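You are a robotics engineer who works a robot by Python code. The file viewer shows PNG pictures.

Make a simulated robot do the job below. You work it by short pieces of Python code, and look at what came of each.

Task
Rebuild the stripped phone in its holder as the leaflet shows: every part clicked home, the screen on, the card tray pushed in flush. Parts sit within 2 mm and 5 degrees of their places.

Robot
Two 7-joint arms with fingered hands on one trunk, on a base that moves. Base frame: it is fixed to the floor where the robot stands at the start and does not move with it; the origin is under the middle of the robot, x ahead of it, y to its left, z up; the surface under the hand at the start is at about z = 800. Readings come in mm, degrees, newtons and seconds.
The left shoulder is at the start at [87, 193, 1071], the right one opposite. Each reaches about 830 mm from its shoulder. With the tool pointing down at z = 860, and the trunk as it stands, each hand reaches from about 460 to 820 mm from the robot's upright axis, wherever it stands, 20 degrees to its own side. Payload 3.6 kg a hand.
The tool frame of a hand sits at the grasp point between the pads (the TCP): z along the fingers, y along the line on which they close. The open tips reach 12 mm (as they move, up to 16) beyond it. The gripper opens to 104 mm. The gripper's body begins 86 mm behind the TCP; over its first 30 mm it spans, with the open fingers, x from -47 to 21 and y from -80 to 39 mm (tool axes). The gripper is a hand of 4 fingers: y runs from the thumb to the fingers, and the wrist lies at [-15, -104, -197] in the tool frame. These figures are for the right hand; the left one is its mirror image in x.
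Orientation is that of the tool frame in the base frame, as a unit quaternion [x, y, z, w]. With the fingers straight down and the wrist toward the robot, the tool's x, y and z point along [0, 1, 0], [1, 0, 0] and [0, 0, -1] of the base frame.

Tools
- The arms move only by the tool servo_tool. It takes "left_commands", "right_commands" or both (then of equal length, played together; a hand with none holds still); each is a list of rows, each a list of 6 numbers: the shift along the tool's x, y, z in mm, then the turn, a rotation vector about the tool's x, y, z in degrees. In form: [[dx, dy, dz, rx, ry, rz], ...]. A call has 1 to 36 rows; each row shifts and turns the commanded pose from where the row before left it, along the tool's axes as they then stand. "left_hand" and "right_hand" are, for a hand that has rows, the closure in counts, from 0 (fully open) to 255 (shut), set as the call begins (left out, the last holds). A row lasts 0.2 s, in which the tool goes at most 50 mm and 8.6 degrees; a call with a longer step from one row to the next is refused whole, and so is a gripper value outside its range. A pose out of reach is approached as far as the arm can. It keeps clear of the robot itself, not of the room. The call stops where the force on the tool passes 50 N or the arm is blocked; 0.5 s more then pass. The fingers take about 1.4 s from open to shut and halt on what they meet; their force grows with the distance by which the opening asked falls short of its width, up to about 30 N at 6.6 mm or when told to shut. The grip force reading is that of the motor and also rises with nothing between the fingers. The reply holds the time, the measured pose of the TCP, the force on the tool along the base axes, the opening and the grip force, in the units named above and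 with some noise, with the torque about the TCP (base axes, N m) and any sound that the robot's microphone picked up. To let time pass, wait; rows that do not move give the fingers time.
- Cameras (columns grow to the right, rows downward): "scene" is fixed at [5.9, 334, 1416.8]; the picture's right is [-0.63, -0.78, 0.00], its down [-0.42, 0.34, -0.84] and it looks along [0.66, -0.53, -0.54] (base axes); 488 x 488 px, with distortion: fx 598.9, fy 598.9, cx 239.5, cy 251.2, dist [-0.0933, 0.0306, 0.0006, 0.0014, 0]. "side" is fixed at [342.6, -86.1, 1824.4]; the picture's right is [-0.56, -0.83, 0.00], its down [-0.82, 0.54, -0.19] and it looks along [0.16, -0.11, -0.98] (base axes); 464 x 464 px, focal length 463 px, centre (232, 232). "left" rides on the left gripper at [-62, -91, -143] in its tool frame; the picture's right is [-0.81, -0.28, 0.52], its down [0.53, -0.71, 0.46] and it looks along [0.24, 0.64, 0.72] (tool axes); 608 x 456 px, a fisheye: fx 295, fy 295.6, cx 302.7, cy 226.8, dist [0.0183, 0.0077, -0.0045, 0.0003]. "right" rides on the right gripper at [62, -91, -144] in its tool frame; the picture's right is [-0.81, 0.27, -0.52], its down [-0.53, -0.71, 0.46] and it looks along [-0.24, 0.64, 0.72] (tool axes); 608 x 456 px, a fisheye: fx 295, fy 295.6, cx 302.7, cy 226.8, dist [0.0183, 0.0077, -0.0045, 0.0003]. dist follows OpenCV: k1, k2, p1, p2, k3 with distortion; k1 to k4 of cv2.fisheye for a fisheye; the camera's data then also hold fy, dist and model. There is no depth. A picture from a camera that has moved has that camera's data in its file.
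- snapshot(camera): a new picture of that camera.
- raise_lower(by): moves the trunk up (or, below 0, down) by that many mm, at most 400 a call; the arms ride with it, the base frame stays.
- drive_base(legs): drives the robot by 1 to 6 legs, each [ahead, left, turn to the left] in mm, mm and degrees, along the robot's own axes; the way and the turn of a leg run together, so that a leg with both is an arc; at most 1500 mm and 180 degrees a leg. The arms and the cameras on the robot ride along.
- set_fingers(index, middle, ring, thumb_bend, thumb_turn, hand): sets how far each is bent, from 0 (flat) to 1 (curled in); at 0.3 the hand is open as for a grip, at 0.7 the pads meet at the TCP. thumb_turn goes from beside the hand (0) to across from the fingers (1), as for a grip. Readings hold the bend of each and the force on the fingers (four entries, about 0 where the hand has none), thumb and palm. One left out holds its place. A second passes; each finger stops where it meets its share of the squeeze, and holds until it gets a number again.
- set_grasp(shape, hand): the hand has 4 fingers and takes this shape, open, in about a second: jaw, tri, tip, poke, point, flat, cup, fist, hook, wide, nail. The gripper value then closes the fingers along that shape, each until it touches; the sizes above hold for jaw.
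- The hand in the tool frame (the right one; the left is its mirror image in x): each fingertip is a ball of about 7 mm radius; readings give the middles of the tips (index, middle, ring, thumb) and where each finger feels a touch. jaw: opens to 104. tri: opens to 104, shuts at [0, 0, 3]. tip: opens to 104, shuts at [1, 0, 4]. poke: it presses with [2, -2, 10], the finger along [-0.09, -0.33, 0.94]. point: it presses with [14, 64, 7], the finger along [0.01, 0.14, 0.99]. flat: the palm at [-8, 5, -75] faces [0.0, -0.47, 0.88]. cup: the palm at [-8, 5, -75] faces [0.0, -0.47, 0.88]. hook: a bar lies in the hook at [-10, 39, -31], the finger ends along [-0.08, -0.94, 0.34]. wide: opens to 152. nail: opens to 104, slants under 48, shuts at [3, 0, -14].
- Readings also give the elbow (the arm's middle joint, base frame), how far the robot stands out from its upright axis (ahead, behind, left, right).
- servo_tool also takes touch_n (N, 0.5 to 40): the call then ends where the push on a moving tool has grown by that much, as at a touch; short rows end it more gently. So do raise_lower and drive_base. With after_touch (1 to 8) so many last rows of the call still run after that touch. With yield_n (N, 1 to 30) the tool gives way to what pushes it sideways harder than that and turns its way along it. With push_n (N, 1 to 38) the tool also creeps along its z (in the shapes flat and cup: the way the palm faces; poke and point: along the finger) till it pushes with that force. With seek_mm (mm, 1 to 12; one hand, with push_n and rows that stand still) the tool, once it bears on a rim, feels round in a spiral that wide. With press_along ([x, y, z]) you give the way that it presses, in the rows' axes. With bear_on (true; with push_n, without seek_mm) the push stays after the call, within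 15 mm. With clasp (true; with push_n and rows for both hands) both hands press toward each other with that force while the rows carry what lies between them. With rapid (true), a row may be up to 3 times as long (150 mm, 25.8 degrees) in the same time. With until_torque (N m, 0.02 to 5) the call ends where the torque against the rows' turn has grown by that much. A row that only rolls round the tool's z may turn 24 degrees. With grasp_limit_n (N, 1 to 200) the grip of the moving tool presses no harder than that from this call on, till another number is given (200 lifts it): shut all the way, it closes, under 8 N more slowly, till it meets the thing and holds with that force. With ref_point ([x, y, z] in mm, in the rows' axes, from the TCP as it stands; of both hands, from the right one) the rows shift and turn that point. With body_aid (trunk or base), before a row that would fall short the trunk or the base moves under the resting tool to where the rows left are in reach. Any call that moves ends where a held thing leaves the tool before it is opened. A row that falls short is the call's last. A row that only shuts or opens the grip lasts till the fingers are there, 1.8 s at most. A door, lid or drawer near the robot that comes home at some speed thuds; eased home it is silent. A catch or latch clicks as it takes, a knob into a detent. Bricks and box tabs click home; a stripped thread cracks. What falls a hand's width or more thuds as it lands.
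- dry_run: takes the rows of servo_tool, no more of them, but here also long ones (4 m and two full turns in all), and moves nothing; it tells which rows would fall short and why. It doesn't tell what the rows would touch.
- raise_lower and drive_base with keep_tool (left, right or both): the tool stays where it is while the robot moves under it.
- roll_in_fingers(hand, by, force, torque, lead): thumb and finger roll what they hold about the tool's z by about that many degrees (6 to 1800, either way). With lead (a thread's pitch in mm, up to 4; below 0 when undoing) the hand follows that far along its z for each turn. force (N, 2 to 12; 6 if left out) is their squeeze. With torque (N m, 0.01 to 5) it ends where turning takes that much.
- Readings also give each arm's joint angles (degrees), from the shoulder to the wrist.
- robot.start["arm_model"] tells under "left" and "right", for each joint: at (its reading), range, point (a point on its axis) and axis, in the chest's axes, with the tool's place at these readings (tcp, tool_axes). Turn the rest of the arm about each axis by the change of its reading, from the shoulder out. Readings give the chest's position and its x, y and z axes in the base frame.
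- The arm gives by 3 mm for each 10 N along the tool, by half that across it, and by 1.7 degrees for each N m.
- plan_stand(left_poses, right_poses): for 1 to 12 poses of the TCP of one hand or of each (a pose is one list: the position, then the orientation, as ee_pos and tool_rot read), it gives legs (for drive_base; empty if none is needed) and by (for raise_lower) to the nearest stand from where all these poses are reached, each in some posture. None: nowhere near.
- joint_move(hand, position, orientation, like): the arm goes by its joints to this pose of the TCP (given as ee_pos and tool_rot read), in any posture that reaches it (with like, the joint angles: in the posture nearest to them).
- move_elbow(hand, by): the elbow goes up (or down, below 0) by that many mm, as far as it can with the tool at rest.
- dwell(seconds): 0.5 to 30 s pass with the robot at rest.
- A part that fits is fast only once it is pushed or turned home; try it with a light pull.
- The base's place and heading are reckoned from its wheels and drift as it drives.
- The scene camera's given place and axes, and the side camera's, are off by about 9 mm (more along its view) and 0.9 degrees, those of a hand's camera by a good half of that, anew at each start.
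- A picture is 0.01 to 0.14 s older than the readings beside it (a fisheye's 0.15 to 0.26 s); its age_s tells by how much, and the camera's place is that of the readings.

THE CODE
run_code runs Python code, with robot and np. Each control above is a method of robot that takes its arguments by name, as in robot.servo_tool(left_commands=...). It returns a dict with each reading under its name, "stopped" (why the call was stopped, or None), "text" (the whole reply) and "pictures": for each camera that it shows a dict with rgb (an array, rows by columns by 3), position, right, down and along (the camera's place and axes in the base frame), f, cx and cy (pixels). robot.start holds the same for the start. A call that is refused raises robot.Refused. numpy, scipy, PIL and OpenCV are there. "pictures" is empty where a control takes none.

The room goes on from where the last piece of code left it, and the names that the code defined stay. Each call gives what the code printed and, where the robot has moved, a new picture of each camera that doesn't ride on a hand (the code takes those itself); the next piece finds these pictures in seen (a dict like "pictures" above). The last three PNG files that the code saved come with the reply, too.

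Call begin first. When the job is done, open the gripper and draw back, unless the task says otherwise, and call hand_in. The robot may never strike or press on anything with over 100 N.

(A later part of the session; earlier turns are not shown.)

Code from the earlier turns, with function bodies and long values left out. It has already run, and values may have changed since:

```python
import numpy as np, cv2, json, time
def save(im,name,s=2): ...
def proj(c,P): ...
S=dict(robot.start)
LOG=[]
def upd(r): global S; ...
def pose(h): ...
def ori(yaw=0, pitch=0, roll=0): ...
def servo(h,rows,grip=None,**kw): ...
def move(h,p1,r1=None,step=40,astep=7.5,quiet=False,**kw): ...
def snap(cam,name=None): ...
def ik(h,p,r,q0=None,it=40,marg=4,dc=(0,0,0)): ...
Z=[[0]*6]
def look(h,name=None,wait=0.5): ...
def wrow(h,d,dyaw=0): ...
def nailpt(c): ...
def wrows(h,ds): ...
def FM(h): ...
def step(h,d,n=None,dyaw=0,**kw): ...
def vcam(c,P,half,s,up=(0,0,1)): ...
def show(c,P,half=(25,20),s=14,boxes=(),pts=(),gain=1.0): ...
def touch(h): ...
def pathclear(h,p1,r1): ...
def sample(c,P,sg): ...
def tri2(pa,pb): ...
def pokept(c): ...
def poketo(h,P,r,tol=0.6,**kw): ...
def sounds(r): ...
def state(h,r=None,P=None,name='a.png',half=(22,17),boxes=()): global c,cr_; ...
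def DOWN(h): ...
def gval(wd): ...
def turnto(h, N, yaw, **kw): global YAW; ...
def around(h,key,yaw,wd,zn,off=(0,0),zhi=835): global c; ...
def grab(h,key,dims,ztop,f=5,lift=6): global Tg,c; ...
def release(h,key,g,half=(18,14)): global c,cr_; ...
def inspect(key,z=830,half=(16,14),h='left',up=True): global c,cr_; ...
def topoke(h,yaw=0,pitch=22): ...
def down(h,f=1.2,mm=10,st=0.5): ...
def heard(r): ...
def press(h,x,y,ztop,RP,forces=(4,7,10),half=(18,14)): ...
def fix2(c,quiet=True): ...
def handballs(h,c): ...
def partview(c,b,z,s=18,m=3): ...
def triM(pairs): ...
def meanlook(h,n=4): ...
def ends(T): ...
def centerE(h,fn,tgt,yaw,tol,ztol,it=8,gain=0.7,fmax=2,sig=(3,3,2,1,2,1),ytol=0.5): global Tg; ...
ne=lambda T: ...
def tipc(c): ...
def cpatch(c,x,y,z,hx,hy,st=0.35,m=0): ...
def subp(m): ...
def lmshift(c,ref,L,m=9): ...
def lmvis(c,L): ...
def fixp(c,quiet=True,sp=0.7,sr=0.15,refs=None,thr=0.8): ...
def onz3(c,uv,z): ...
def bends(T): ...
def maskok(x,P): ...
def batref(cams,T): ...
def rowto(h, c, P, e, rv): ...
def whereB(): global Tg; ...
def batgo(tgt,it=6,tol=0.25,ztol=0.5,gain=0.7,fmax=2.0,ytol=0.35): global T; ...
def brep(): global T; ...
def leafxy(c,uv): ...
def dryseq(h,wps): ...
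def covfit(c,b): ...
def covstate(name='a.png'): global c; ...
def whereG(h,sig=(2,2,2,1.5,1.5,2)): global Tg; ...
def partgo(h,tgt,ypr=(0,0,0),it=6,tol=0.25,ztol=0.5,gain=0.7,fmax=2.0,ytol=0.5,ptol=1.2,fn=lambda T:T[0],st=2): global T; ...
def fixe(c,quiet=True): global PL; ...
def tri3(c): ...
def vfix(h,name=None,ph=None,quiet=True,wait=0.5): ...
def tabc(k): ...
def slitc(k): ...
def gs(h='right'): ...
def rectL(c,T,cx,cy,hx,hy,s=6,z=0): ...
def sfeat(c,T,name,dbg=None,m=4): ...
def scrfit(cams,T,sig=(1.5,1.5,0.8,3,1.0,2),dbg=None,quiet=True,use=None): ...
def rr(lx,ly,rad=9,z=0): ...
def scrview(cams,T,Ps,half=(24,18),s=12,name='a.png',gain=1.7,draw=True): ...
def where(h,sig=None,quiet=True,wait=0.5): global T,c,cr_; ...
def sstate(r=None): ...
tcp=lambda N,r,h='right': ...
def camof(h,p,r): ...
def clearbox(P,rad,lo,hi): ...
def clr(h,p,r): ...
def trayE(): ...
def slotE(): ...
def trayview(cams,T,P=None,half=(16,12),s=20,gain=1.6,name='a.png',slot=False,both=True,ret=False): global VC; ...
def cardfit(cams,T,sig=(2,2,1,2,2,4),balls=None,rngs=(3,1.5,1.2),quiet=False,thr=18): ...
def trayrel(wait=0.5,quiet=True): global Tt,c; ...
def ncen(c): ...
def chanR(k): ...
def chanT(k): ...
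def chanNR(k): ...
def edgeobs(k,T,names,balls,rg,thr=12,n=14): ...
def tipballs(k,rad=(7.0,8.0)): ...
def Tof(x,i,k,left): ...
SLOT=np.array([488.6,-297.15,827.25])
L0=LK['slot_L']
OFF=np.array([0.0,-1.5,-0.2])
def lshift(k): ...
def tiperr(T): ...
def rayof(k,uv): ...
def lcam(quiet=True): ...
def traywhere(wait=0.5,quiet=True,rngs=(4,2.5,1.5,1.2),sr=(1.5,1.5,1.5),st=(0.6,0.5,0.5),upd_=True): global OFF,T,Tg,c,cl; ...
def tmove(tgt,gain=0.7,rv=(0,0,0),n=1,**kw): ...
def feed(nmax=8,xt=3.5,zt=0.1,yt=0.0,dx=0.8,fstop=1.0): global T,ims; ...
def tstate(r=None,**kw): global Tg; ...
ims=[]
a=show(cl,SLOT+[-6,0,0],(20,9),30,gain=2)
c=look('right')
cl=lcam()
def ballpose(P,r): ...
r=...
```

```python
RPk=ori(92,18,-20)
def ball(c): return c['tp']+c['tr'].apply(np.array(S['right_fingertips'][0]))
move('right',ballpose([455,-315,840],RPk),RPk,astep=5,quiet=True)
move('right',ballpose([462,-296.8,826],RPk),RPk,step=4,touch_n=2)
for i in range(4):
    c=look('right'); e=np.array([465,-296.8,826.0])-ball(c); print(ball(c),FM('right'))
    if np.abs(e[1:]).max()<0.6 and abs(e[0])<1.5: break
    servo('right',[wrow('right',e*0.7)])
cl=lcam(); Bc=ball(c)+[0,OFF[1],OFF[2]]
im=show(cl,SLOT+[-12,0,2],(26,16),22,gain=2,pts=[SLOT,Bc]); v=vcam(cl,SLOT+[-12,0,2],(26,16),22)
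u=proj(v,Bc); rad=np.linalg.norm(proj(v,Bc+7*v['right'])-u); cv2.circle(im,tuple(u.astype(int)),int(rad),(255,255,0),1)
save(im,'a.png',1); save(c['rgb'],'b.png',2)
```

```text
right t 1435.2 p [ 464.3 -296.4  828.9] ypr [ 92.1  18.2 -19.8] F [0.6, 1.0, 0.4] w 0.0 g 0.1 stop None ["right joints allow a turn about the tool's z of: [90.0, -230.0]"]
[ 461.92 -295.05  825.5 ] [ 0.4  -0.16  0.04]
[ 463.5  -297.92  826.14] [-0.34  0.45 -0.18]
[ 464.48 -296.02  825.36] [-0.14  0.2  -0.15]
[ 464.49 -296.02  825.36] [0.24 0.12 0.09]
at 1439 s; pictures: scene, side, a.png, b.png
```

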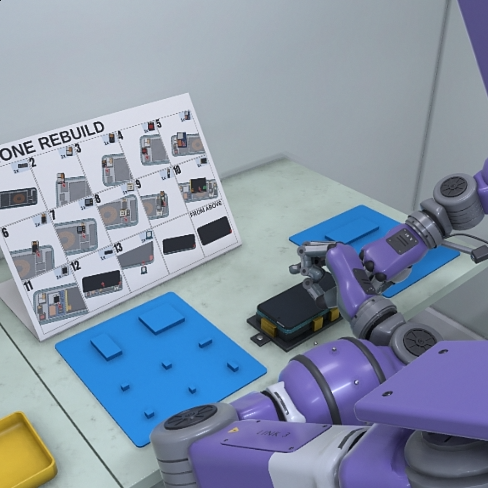

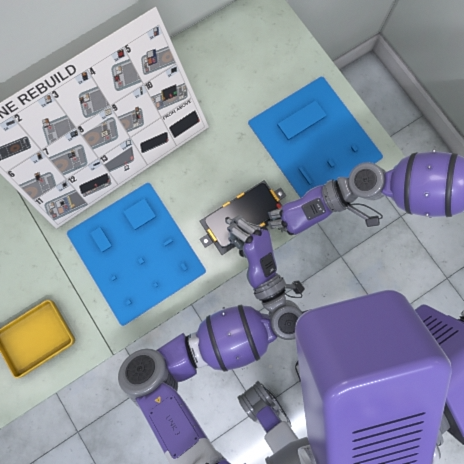

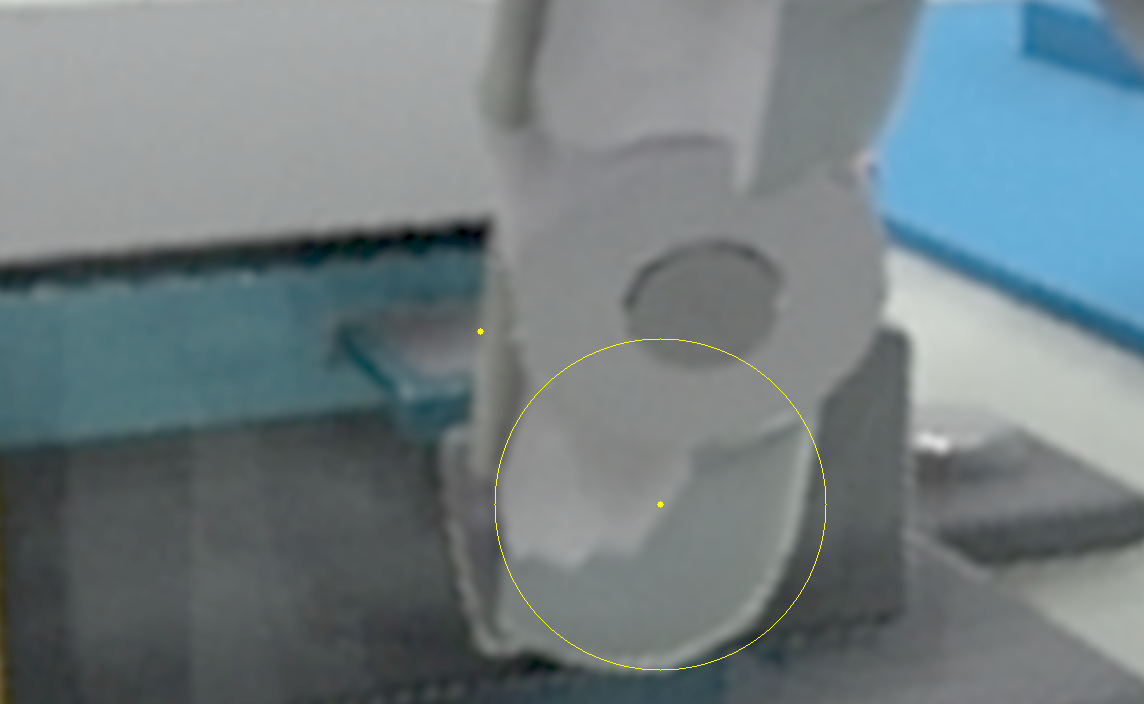

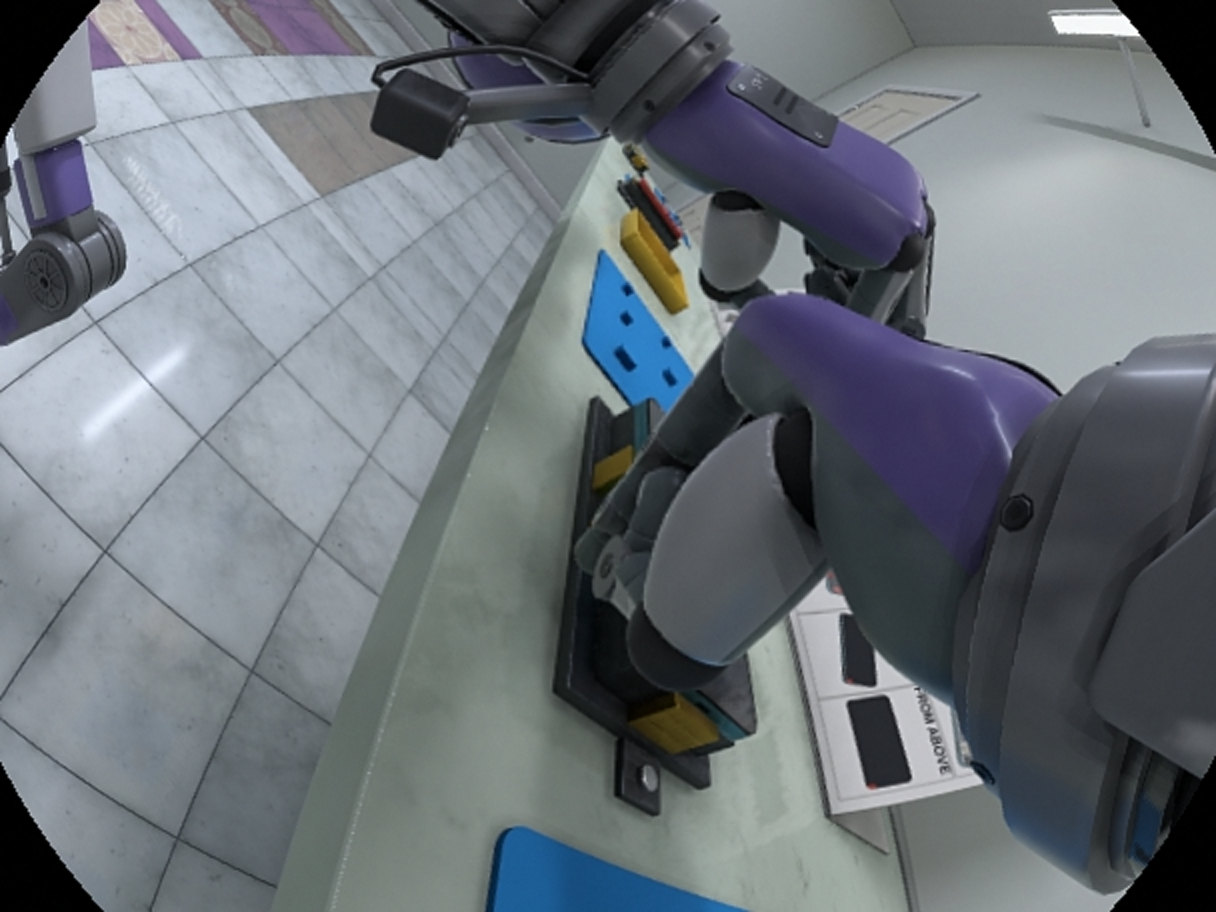

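```python
ims=[]
def pstate(r):
    global c,cl
    c=look('right'); cl=lcam(); print(ball(c),FM('right'),S['right_finger forces'][0],touch('right'),sounds(r))
    ims.append(show(cl,SLOT+[-3,3,0],(14,6),24,gain=2))
got=False
for mm in(7,3,3,3,3):
    e=np.array([-296.8,826.2])-ball(c)[1:]; e=np.where(np.abs(e)>0.5,e*0.5,0); n=int(mm/0.5)
    r=servo('right',wrows('right',[[0.5,e[0]/n,e[1]/n]]*n),touch_n=2); pstate(r)
    if heard(r): got=True
    if r['stopped'] or got: break
if len(ims)%2: ims.append(ims[-1]*0)
save(np.vstack([np.hstack(ims[i:i+2]) for i in range(0,len(ims),2)]),'b.png',1)
```

```text
[ 472.41 -297.43  827.36] [ 0.18 -0.15 -0.01] 0.0 [] []
[ 474.63 -296.55  825.86] [ 0.03 -0.46  0.07] 0.0 [] []
[ 479.06 -296.02  827.46] [-0.2   0.04  0.13] 0.0 [] []
[ 481.39 -295.99  825.99] [-0.04 -0.19  0.23] 0.0 [] []
[ 481.18 -297.11  826.64] [-0.99 -0.16 -0.09] 0.7 ['right_touch: [[-3.1, 3.0, 8.3], -, -, -]'] ["stopped in row 6 (right hand): the force on the tool changed by as much as was asked; the commanded pose now lies on the row's line, as far along as the tool got"]
at 1453 s; pictures: scene, side, b.png
```

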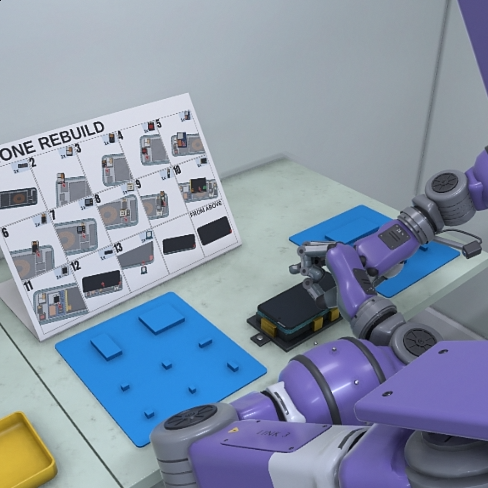

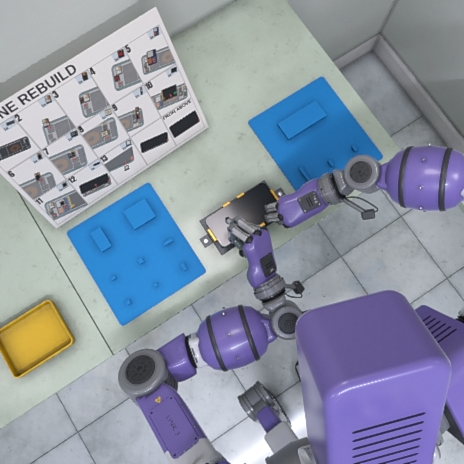

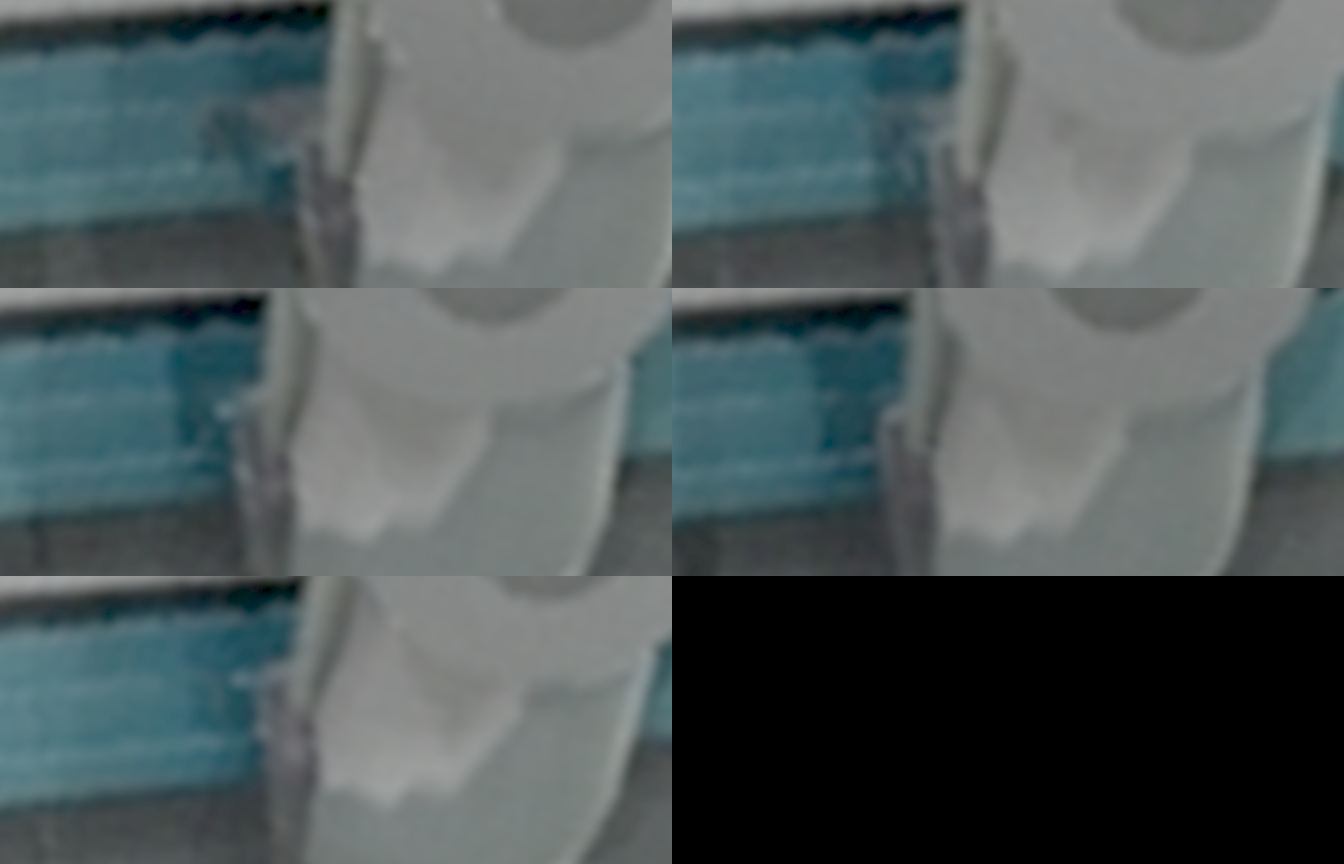

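```python
print(RPk.apply(np.array([-3.1,3.0,8.3])-S['right_fingertips'][0]))
print(S['left_ee_pos'],S['chest position'] if 'chest position' in S else '',cl['sh'])
r=step('right',[-8,0,0],n=3); r=step('right',[-6,-22,4],n=4)
c=look('right'); cl=lcam(); print(cl['sh'],S['left_ee_pos'])
save(np.vstack([show(k,SLOT,(16,6),40,gain=1.8) for k in(L0,cl)]),'a.png',1)
```

```text
[ 7.6   4.19 -2.03]
[514.9, -197.0, 915.6] [68.4, -139.2, 1087.8] [21.   -0.03 -1.28]
[23.   -0.17 -1.71] [514.9, -197.0, 915.6]
at 1455 s; pictures: scene, side, a.png
```

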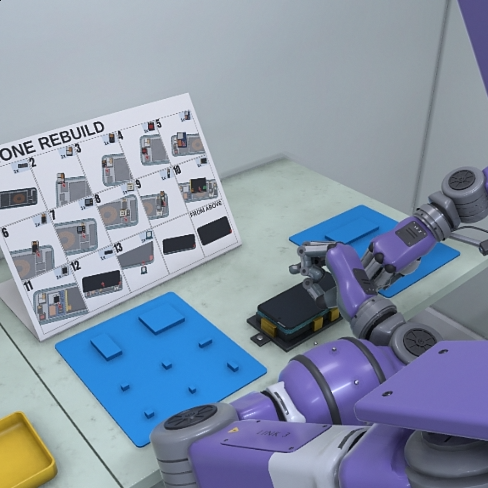

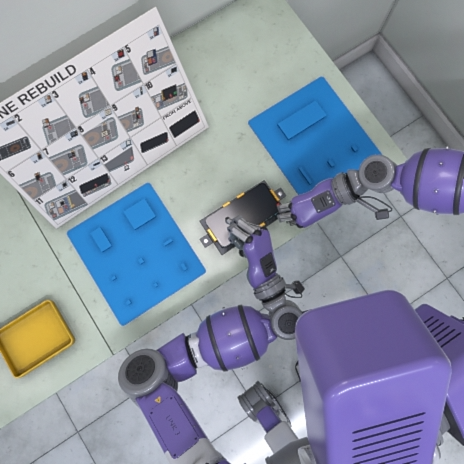

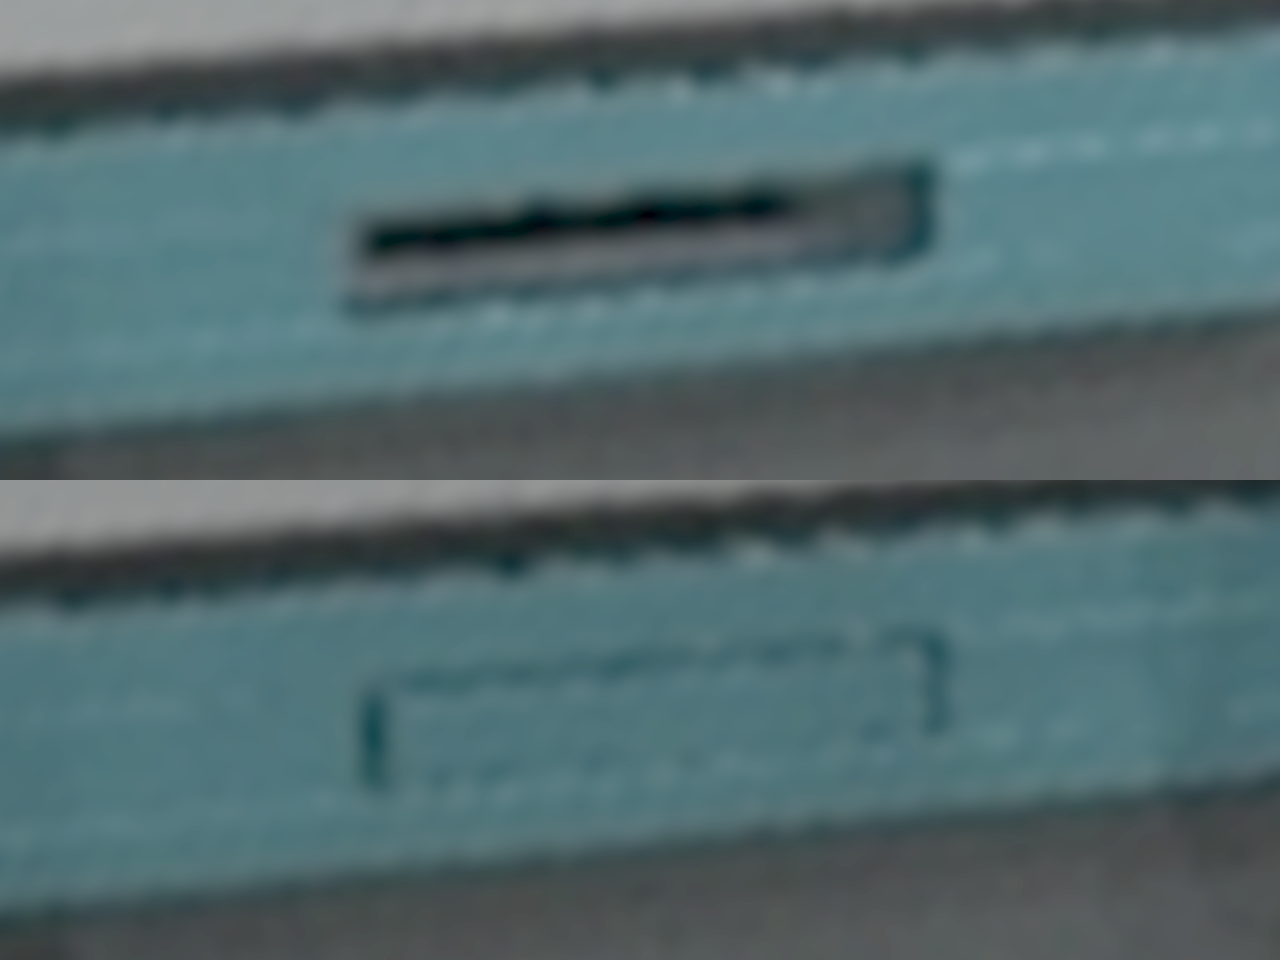

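```python
for L in LOG[-140:]:
    h_=[l for l in L['text'].split('\n') if 'heard' in l]
    if h_: print(L['time'],h_)
RPk=ori(105,18,-24)
print(dryseq('right',[(ballpose([470,-297,827],RPk),RPk),(ballpose([484,-297,827],RPk),RPk)]).split('\n')[0],pathclear('right',ballpose([470,-297,827],RPk),RPk))
move('right',ballpose([470,-297,827],RPk),RPk,step=5,astep=4,touch_n=3)
for i in range(4):
    c=look('right'); e=np.array([476,-296.9,826.9])-ball(c); print(ball(c),FM('right'))
    if np.abs(e[1:]).max()<0.6 and abs(e[0])<1.5: break
    servo('right',[wrow('right',e*0.7)])
ims=[]
r=servo('right',wrows('right',[[0.5,0,0]]*18),touch_n=2); pstate(r); print(RPk.apply(np.array(eval(touch('right')[0][13:].replace('-,','None,').replace('-]','None]'))[0])-S['right_fingertips'][0]) if touch('right') else '')
FW=[float(v) for v in pose('right')[1].inv().apply([1,0,0])]
got=bool(heard(r))
for f in(4,7):
    if got: break
    r=servo('right',Z*6,push_n=f,press_along=FW); pstate(r); got=bool(heard(r))
print('click',got)
if len(ims)%2: ims.append(ims[-1]*0)
save(np.vstack([np.hstack(ims[i:i+2]) for i in range(0,len(ims),2)]),'b.png',1)
```

```text
every row is in reach (25, (258, 799), 'every row is in reach')
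right t 1456.6 p [ 470.1 -299.7  830.3] ypr [105.   18.  -23.8] F [0.5, 0.8, -0.1] w 0.0 g 0.1 stop None ["right joints allow a turn about the tool's z of: [190.0, -220.0]"]
[ 469.85 -297.52  827.73] [-0.01  0.23 -0.28]
[ 474.49 -296.44  827.64] [-0.02  0.13 -0.08]
[ 476.14 -297.08  825.29] [-0.21  0.21  0.09]
[ 476.55 -296.84  827.34] [-0.09 -0.04 -0.01]
[ 481.86 -298.93  827.58] [-1.39  0.51 -0.31] 1.0 ['right_touch: [[-3.3, -0.1, 6.8], -, -, -]'] ["stopped in row 18 (right hand): the force on the tool changed by as much as was asked; the commanded pose now lies on the row's line, as far along as the tool got"]
[ 6.82  3.62 -1.44]
[ 482.37 -297.35  827.49] [-3.61 -1.44 -1.05] 3.6 ['right_touch: [[-3.0, 3.2, 9.0], -, -, -]'] []
[ 483.25 -297.32  826.8 ] [-6.56  0.07 -1.79] 7.1 ['right_touch: [[-2.2, 2.4, 7.9], -, -, -]'] []
click False
at 1469 s; pictures: scene, side, b.png
```

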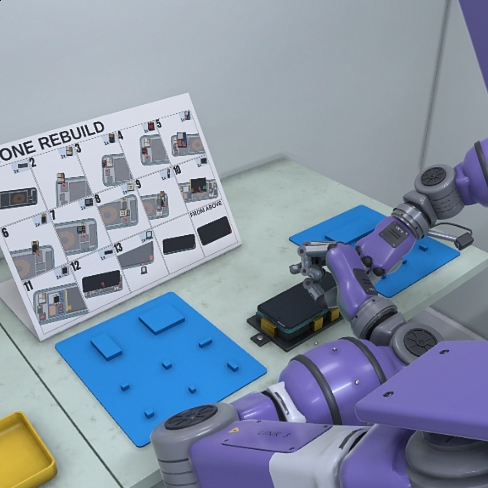

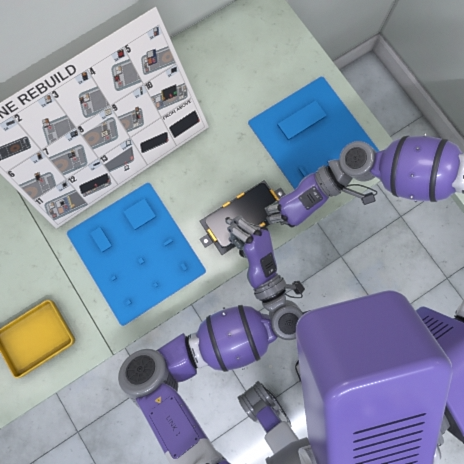

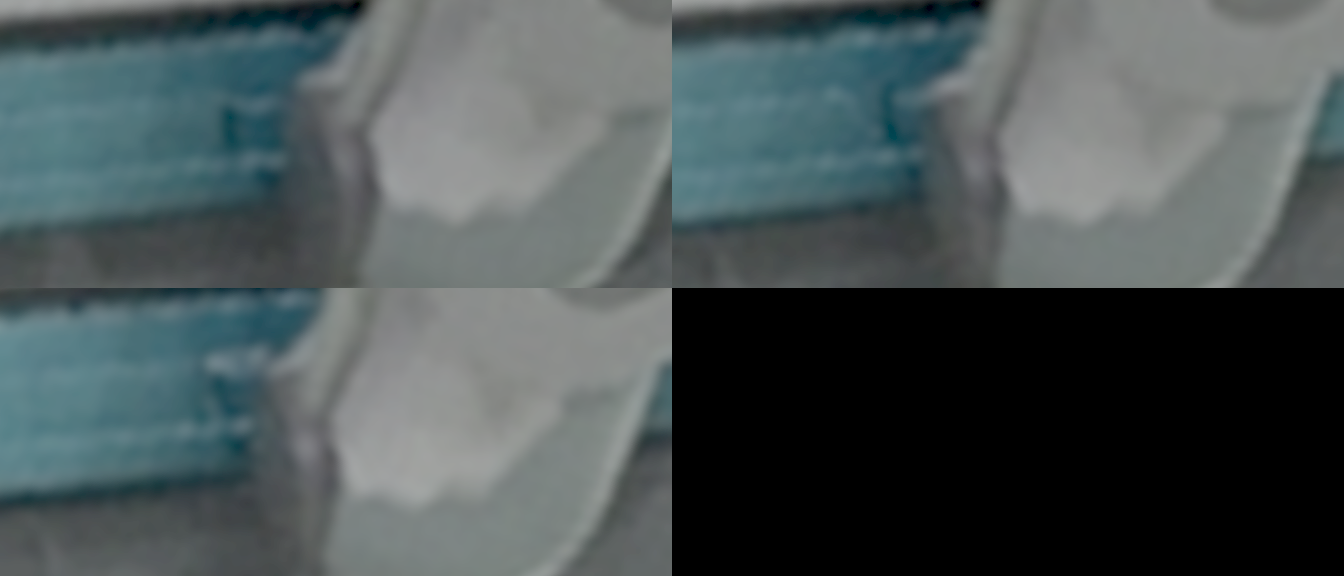

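```python
def cpt(c):
    tl=touch('right')
    if not tl: return None
    v=eval(tl[0][13:].replace('-,','None,').replace('-]','None]'))[0]
    return None if v is None else c['tp']+c['tr'].apply(v)
def cmean(n=4):
    P=[]
    for i in range(n):
        k=look('right'); q=cpt(k)
        if q is not None: P.append(q)
        if any('heard' in l for l in S['text'].split('\n')): print('HEARD',S['text'])
    return np.mean(P,0) if P else None
print('contact now',cmean(),ball(c))
got=False; ims=[]
for zt in(828.6,829.8):
    step('right',[-5,0,0],n=3)
    for i in range(4):
        c=look('right'); e=np.array([478.5,-298.5,zt])-ball(c)
        if np.abs(e[1:]).max()<0.6 and abs(e[0])<1.5: break
        servo('right',[wrow('right',e*0.7)])
    r=servo('right',wrows('right',[[0.5,0,0]]*14),touch_n=2); pstate(r); got=bool(heard(r))
    if not got:
        r=servo('right',Z*6,push_n=5,press_along=FW); pstate(r); got=bool(heard(r))
    print('zt',zt,'contact',cmean(3),'click',got)
    if got: break
step('right',[-8,0,0],n=3); r=step('right',[-6,-22,4],n=4)
cl=lcam(); save(np.vstack([show(k,SLOT,(16,6),40,gain=1.8) for k in(L0,cl)]),'a.png',1)
```

```text
contact now [ 488.6  -293.03  824.62] [ 483.25 -297.32  826.8 ]
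[ 482.7  -298.28  827.56] [-0.73 -0.18  0.51] 0.7 ['right_touch: [[-2.8, 2.1, 8.9], -, -, -]'] ["stopped in row 9 (right hand): the force on the tool changed by as much as was asked; the commanded pose now lies on the row's line, as far along as the tool got"]
[ 483.04 -298.14  827.53] [-4.63  0.04 -0.71] 4.7 ['right_touch: [[-3.7, 3.2, 8.4], -, -, -]'] []
zt 828.6 contact [ 488.78 -293.62  825.97] click False
[ 482.48 -296.9   830.29] [-1.08 -0.29  0.05] 1.0 ['right_touch: [[-4.1, 0.9, 7.7], -, -, -]'] ["stopped in row 13 (right hand): the force on the tool changed by as much as was asked; the commanded pose now lies on the row's line, as far along as the tool got"]
[ 483.43 -296.9   830.62] [-5.16  0.07 -0.06] 5.3 ['right_touch: [[-3.1, 3.4, 9.4], -, -, -]'] []
zt 829.8 contact [ 489.42 -292.12  827.37] click False
at 1493 s; pictures: scene, side, a.png
```

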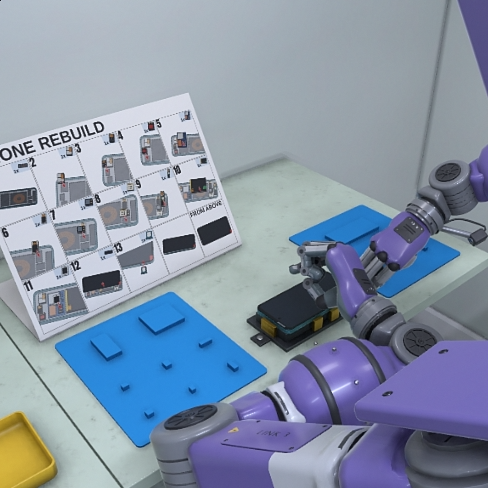

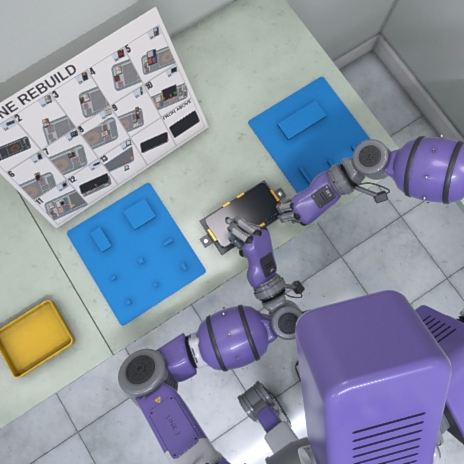

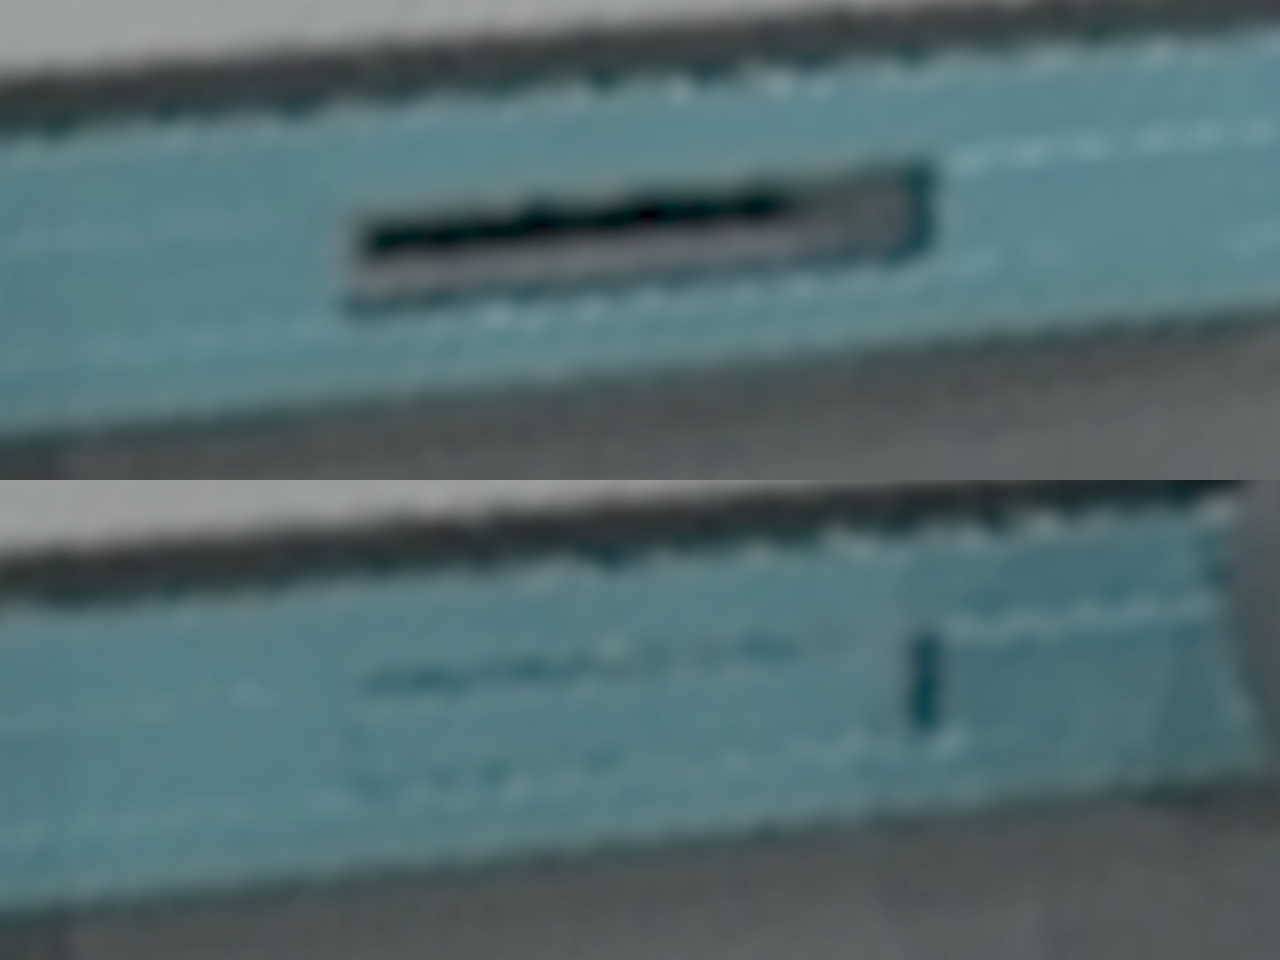

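```python
print([(L['time'],[l for l in L['text'].split('\n') if 'heard' in l]) for L in LOG if 'heard' in L['text']])
for ypr in((0,45,0),(20,45,0),(35,45,-10),(50,45,-25),(10,55,0)):
    r=ori(*ypr); fd=r.apply([-0.09,-0.33,0.94]); dors=r.apply([0,0.94,0.33]); p=ballpose([478,-297,831],r)
    print(ypr,'finger',fd.round(2),'dorsal',dors.round(2),pathclear('right',p,r),ik('right',p,r)[0].round(),'cam',camof('right',p,r).round())
```

```text
[(278.7, ['heard: snap']), (397.9, ['heard: snap']), (488.7, ['heard: snap']), (558.9, ['heard: snap']), (621.1, ['heard: snap']), (721.0, ['heard: snap']), (799.0, ['heard: snap']), (912.0, ['heard: snap']), (1036.3, ['heard: snap']), (1178.0, ['heard: snap']), (1286.0, ['heard: snap'])]
(0, 45, 0) finger [ 0.43 -0.09 -0.9 ] dorsal [0.9  0.   0.43] (-30, (236, 779), 'every row is in reach') [-44.  92.  60. 130.  40. -16.  48.] cam [ 302. -237.  868.]
(20, 45, 0) finger [ 0.44  0.06 -0.9 ] dorsal [0.84 0.31 0.43] (18, (232, 779), 'every row is in reach') [-51. 111.  37. 138. 132.  60. -59.] cam [ 292. -300.  868.]
(35, 45, -10) finger [ 0.48  0.03 -0.88] dorsal [0.77 0.47 0.43] (33, (234, 779), 'every row is in reach') [-46.  93.  58. 134.  20. -12.  52.] cam [ 292. -323.  859.]
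(50, 45, -25) finger [ 0.59 -0.05 -0.81] dorsal [0.67 0.58 0.45] (37, (242, 779), 'every row is in reach') [-58. 105.  46. 134. -63. -45. 112.] cam [ 292. -334.  840.]
(10, 55, 0) finger [ 0.59  0.01 -0.81] dorsal [0.8  0.14 0.58] (4, (242, 772), 'every row is in reach') [ 50.  66. -64. 137. -59. -60. 103.] cam [ 290. -269.  837.]
at 1493 s; pictures: scene, side
```

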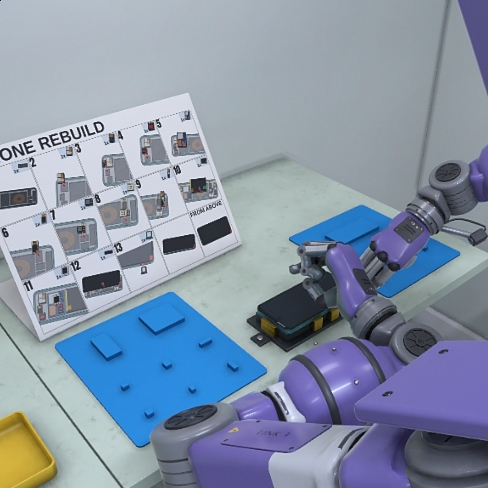

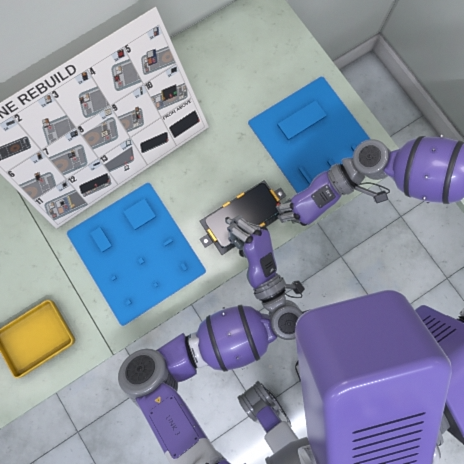

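```python
RPk=ori(58,33,-22); print(RPk.apply([-0.09,-0.33,0.94]),pathclear('right',ballpose([470,-301,830],RPk),RPk),dryseq('right',[(ballpose([470,-301,830],RPk),RPk),(ballpose([483,-301,830],RPk),RPk)]))
move('right',ballpose([468,-301,830],RPk),RPk,step=5,astep=4,touch_n=3)
print(S['right_joint angles'])
def lineup(P,tol=0.6,it=5):
    global c
    for i in range(it):
        c=look('right'); e=np.array(P,float)-ball(c)
        if np.abs(e[1:]).max()<tol and abs(e[0])<1.5: break
        servo('right',[wrow('right',e*0.7)])
    print('lined',ball(c))
lineup([475,-301,830])
ims=[]
r=servo('right',wrows('right',[[0.5,0,0]]*18),touch_n=2); pstate(r)
FW=[float(v) for v in pose('right')[1].inv().apply([1,0,0])]
if not heard(r): r=servo('right',Z*5,push_n=4,press_along=FW); pstate(r)
q=cmean(5); print('contact',q,'rel',q-ball(c))
save(show(cl,SLOT,(18,12),34,gain=2,pts=[SLOT]),'a.png',1)
```

```text
[ 0.46 -0.08 -0.88] (36, (241, 788), 'every row is in reach') every row is in reach
right fingertips at the last pose, as now bent (base frame): [[482.0, -301.0, 830.0], [458.0, -323.0, 869.0], [463.0, -338.0, 879.0], [452.0, -311.0, 861.0]]
right t 1497.1 p [ 467.1 -304.8  831.8] ypr [ 58.2  32.8 -22. ] F [-0.2, 0.5, -0.1] w 0.0 g 0.1 stop None ["right joints allow a turn about the tool's z of: [40.0, -20.0]"]
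[-29.6, 103.1, 26.5, 134.2, 126.3, 23.2, -70.9]
lined [ 473.92 -299.7   830.47]
[ 481.36 -303.65  828.8 ] [-1.88 -0.1  -0.11] 1.5 ['right_touch: [[-3.3, 2.5, 8.6], -, -, -]'] []
[ 481.09 -302.12  829.83] [-4.47 -0.55 -0.29] 4.4 ['right_touch: [[-3.6, 1.7, 10.4], -, -, -]'] []
contact [ 489.69 -301.53  827.52] rel [ 6.71 -1.01 -2.53]
at 1511 s; pictures: scene, side, a.png
```

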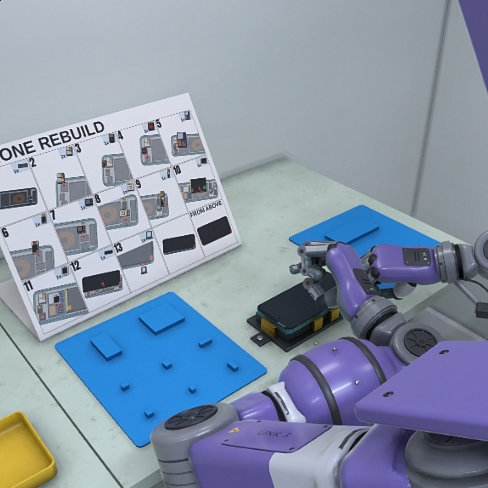

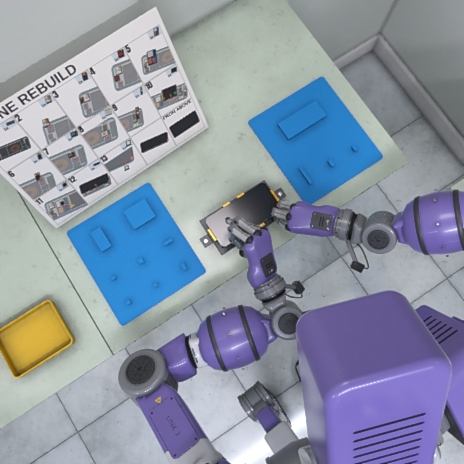

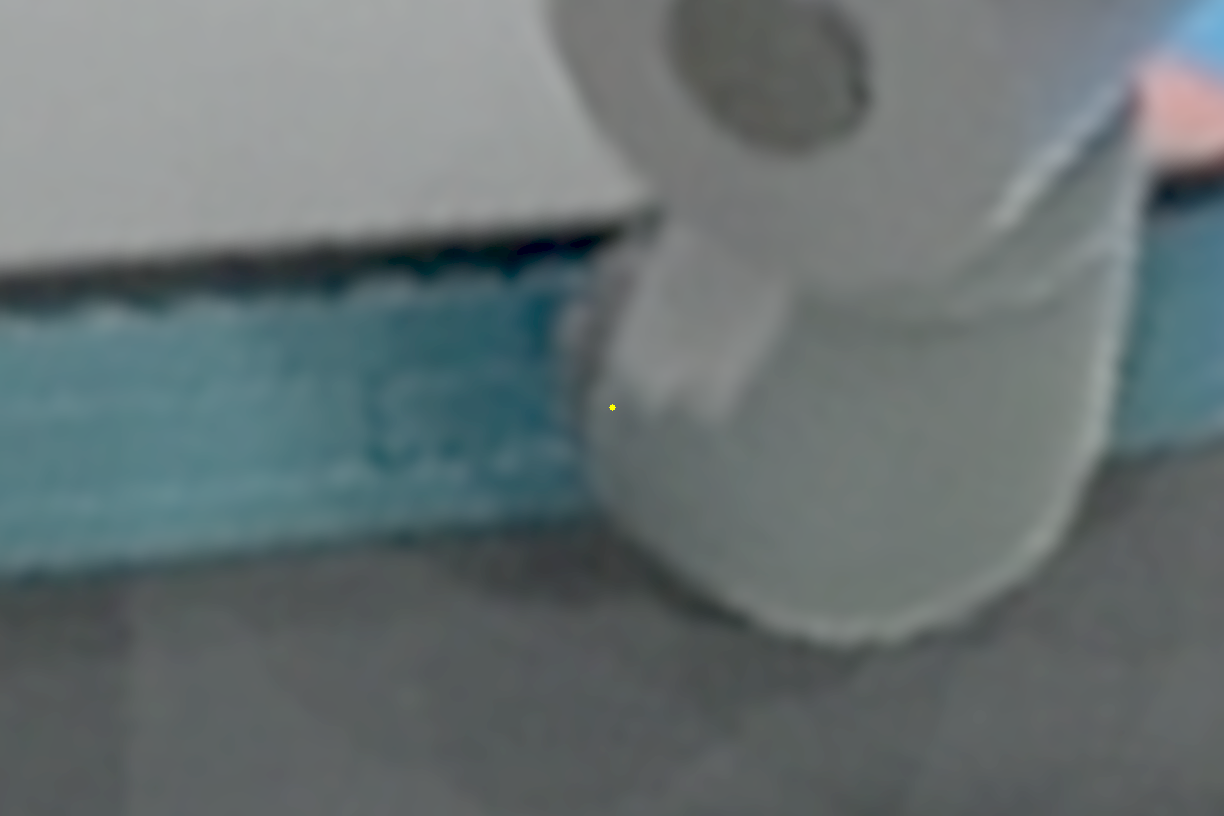

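```python
step('right',[-5,0,0],n=3)
lineup([477,-296.2,829.6],tol=0.5,it=6)
ims=[]
r=servo('right',wrows('right',[[0.5,0,0]]*16),touch_n=2); pstate(r); got=bool(heard(r))
for f in(4,7,10):
    if got: break
    r=servo('right',Z*5,push_n=f,press_along=FW); pstate(r); got=bool(heard(r)); print('  contact',cmean(3))
print('click',got,[L['time'] for L in LOG if 'heard' in L['text']][-2:])
a=show(cl,SLOT,(16,6),40,gain=1.8)
step('right',[-8,0,0],n=3); r=step('right',[-6,-24,4],n=4)
cl=lcam(); save(np.vstack([a,show(cl,SLOT,(16,6),40,gain=1.8)]),'a.png',1)
```

```text
lined [ 476.84 -296.66  830.09]
[ 480.79 -297.04  829.58] [-2.11  0.13  0.15] 2.1 ['right_touch: [[-3.4, 3.6, 10.2], -, -, -]'] ["stopped in row 12 (right hand): the force on the tool changed by as much as was asked; the commanded pose now lies on the row's line, as far along as the tool got"]
[ 481.01 -297.8   828.97] [-3.4   0.59 -0.08] 3.9 ['right_touch: [[-3.8, 1.8, 10.3], -, -, -]'] []
  contact [ 488.79 -298.06  826.46]
[ 480.66 -298.14  827.79] [-5.84 -0.02 -0.14] 5.7 ['right_touch: [[-3.0, 2.3, 8.8], -, -, -]'] []
  contact [ 489.9  -297.93  826.8 ]
[ 480.78 -301.7   829.49] [-4.02  1.91  4.33] 5.2 ['right_touch: [[-2.3, -5.7, 8.4], -, -, -]'] []
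  contact [ 489.22 -301.94  824.23]
click False [1178.0, 1286.0]
at 1531 s; pictures: scene, side, a.png
```

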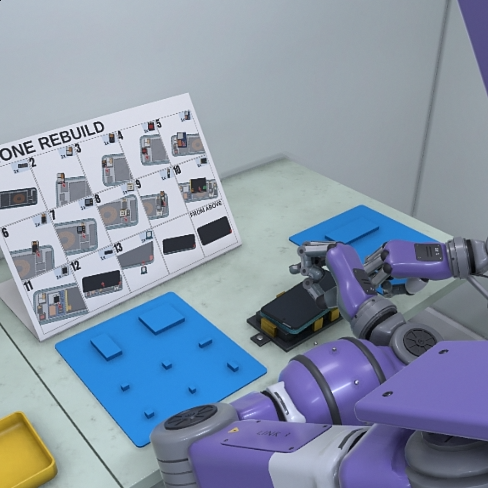

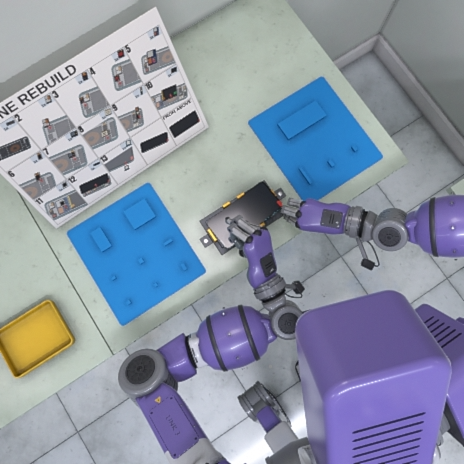

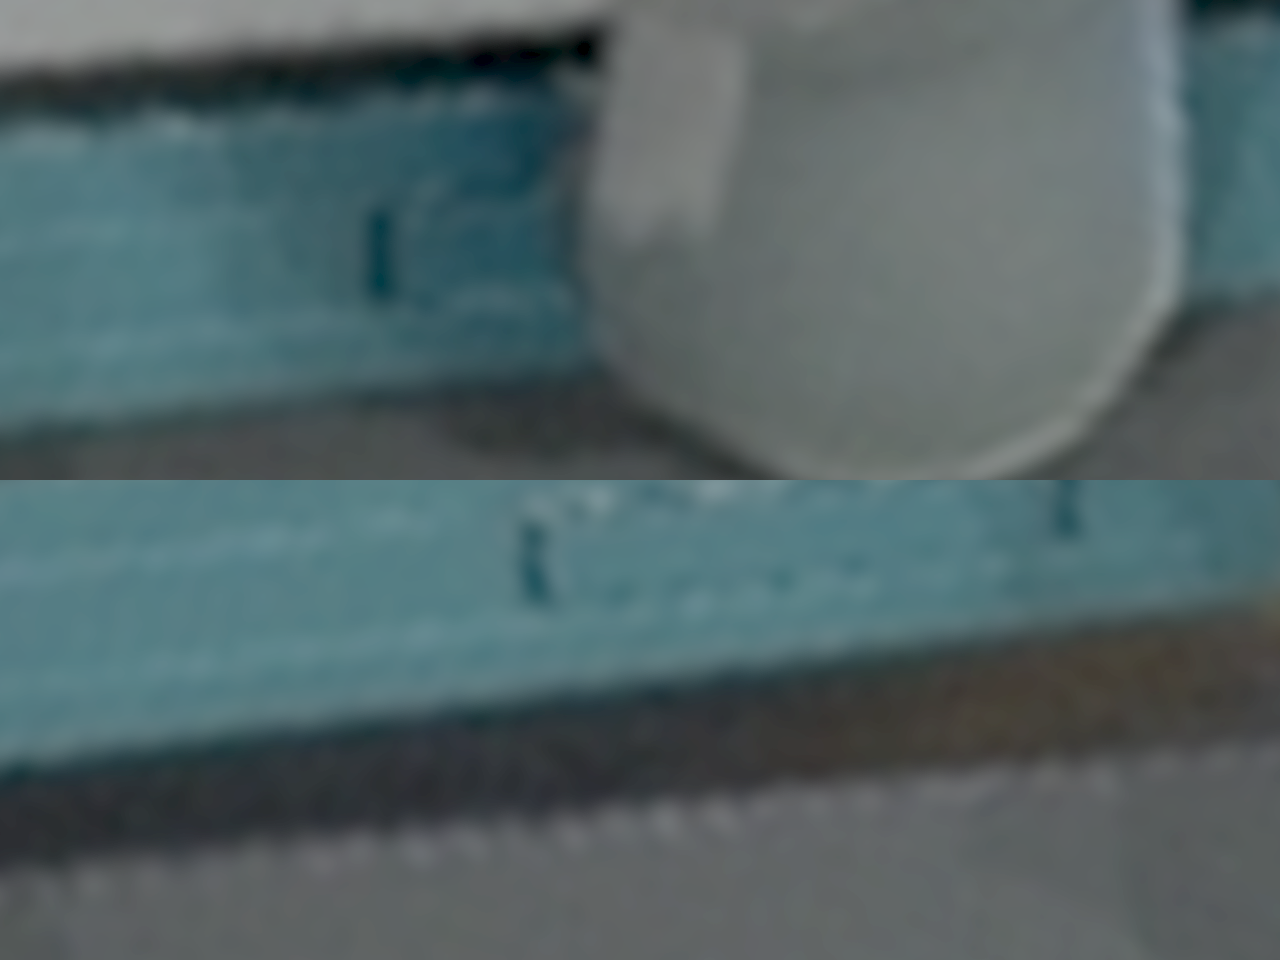

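```python
for L in LOG[-10:]:
    print(L['time'],L['right_ee_pos'],L.get('right_finger forces'),L.get('right_wrist_force'),[l for l in L['text'].split('\n') if l.startswith('right_touch') or 'heard' in l or 'stopped' in l],L['right_joint angles'],L.get('left_wrist_force'))
c=look('right'); k=snap('left'); print(ball(c),FM('right'),S['right_finger forces'],touch('right'),FM('left'),S['left_finger forces'])
save(np.vstack([c['rgb'],k['rgb']]),'a.png',2)
sc=robot.snapshot(camera='scene')['pictures']['scene']['rgb']
save(cv2.resize(sc[240:370,230:400],None,fx=7,fy=7,interpolation=cv2.INTER_CUBIC),'b.png',1)
```

```text
1524.2 [480.5, -299.8, 831.9] [7.3, 0.1, 0.0, 0.1, 0.1, 0.0] [-6.3, -0.7, 0.5] ['right_touch: [[-3.3, 2.8, 9.7], -, -, -]'] [-30.6, 107.3, 28.1, 131.6, 126.0, 24.2, -67.1] [-0.9, 0.0, -0.7]
1524.8 [480.9, -299.6, 832.0] [8.7, 0.0, 0.0, 0.1, 0.0, 0.0] [-8.6, -0.3, 0.6] ['right_touch: [[-2.7, 1.9, 10.3], -, -, -]'] [-30.6, 107.4, 28.2, 131.5, 125.9, 24.1, -66.9] [0.2, -0.1, 0.0]
1525.3 [480.7, -299.7, 831.9] [7.9, 0.1, 0.0, 0.0, 0.1, 0.0] [-7.6, -0.6, 0.4] ['right_touch: [[-3.5, 1.6, 10.1], -, -, -]'] [-30.6, 107.4, 28.2, 131.5, 126.0, 24.1, -66.9] [-0.5, 0.9, 0.4]
1526.8 [484.0, -299.0, 833.8] [6.8, 0.0, 0.0, 0.0, 0.0, 0.0] [-5.1, 2.2, 2.8] ['right_touch: [[-2.2, -2.0, 6.5], -, -, -]'] [-30.9, 107.9, 28.7, 131.1, 125.7, 24.2, -66.3] [1.2, 0.3, -0.4]
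1527.5 [485.2, -299.6, 833.7] [5.2, 0.0, 0.0, 0.0, 0.1, 0.0] [-2.7, 1.7, 4.5] ['right_touch: [[-2.3, -5.7, 8.4], -, -, -]'] [-30.8, 107.9, 28.8, 131.0, 125.8, 24.3, -66.3] [-0.5, -0.3, 0.0]
1528.2 [485.5, -300.8, 830.2] [2.3, 0.0, 0.0, 0.1, 0.0, 0.1] [-3.4, -0.7, 0.1] ['right_touch: [[-2.4, -4.5, 6.5], -, -, -]'] [-31.2, 108.0, 28.8, 130.8, 125.5, 24.4, -66.1] [0.1, 0.0, -1.2]
1528.7 [484.3, -300.3, 830.1] [5.2, 0.0, 0.0, 0.0, 0.0, 0.0] [-5.4, -0.3, -1.7] ['right_touch: [[-1.8, -2.1, 7.7], -, -, -]'] [-31.1, 107.9, 28.6, 130.9, 125.6, 24.3, -66.2] [-0.2, -0.5, 0.5]
1529.2 [483.8, -300.6, 829.9] [6.9, 0.0, 0.0, 0.0, 0.1, 0.1] [-7.5, -1.4, -1.0] ['right_touch: [[-1.9, -1.3, 7.4], -, -, -]'] [-31.0, 107.8, 28.5, 131.0, 125.7, 24.2, -66.3] [0.9, -0.4, -0.3]
1530.2 [477.3, -300.2, 830.8] [3.5, 0.1, 0.0, 0.1, 0.0, 0.1] [-4.4, -1.1, -1.5] ['right_touch: [[-4.8, 8.4, 9.7], -, -, -]'] [-29.9, 106.8, 27.1, 132.3, 126.4, 24.2, -67.7] [0.0, 0.1, 0.2]
1531.5 [474.0, -323.4, 835.4] [0.0, 0.0, 0.1, 0.0, 0.0, 0.0] [-0.1, 0.3, 0.3] [] [-26.1, 99.2, 26.1, 131.8, 122.3, 16.4, -66.7] [0.5, 0.4, -0.5]
[ 473.68 -322.65  832.02] [-0.3   0.31 -0.09] [0.1, 0.0, 0.0, 0.0, 0.0, 0.0] [] [ 0.3  -0.17  0.17] [0.1, 0.0, 0.0, 0.0, 0.0, 0.1]
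at 1532 s; pictures: scene, side, a.png, b.png
```

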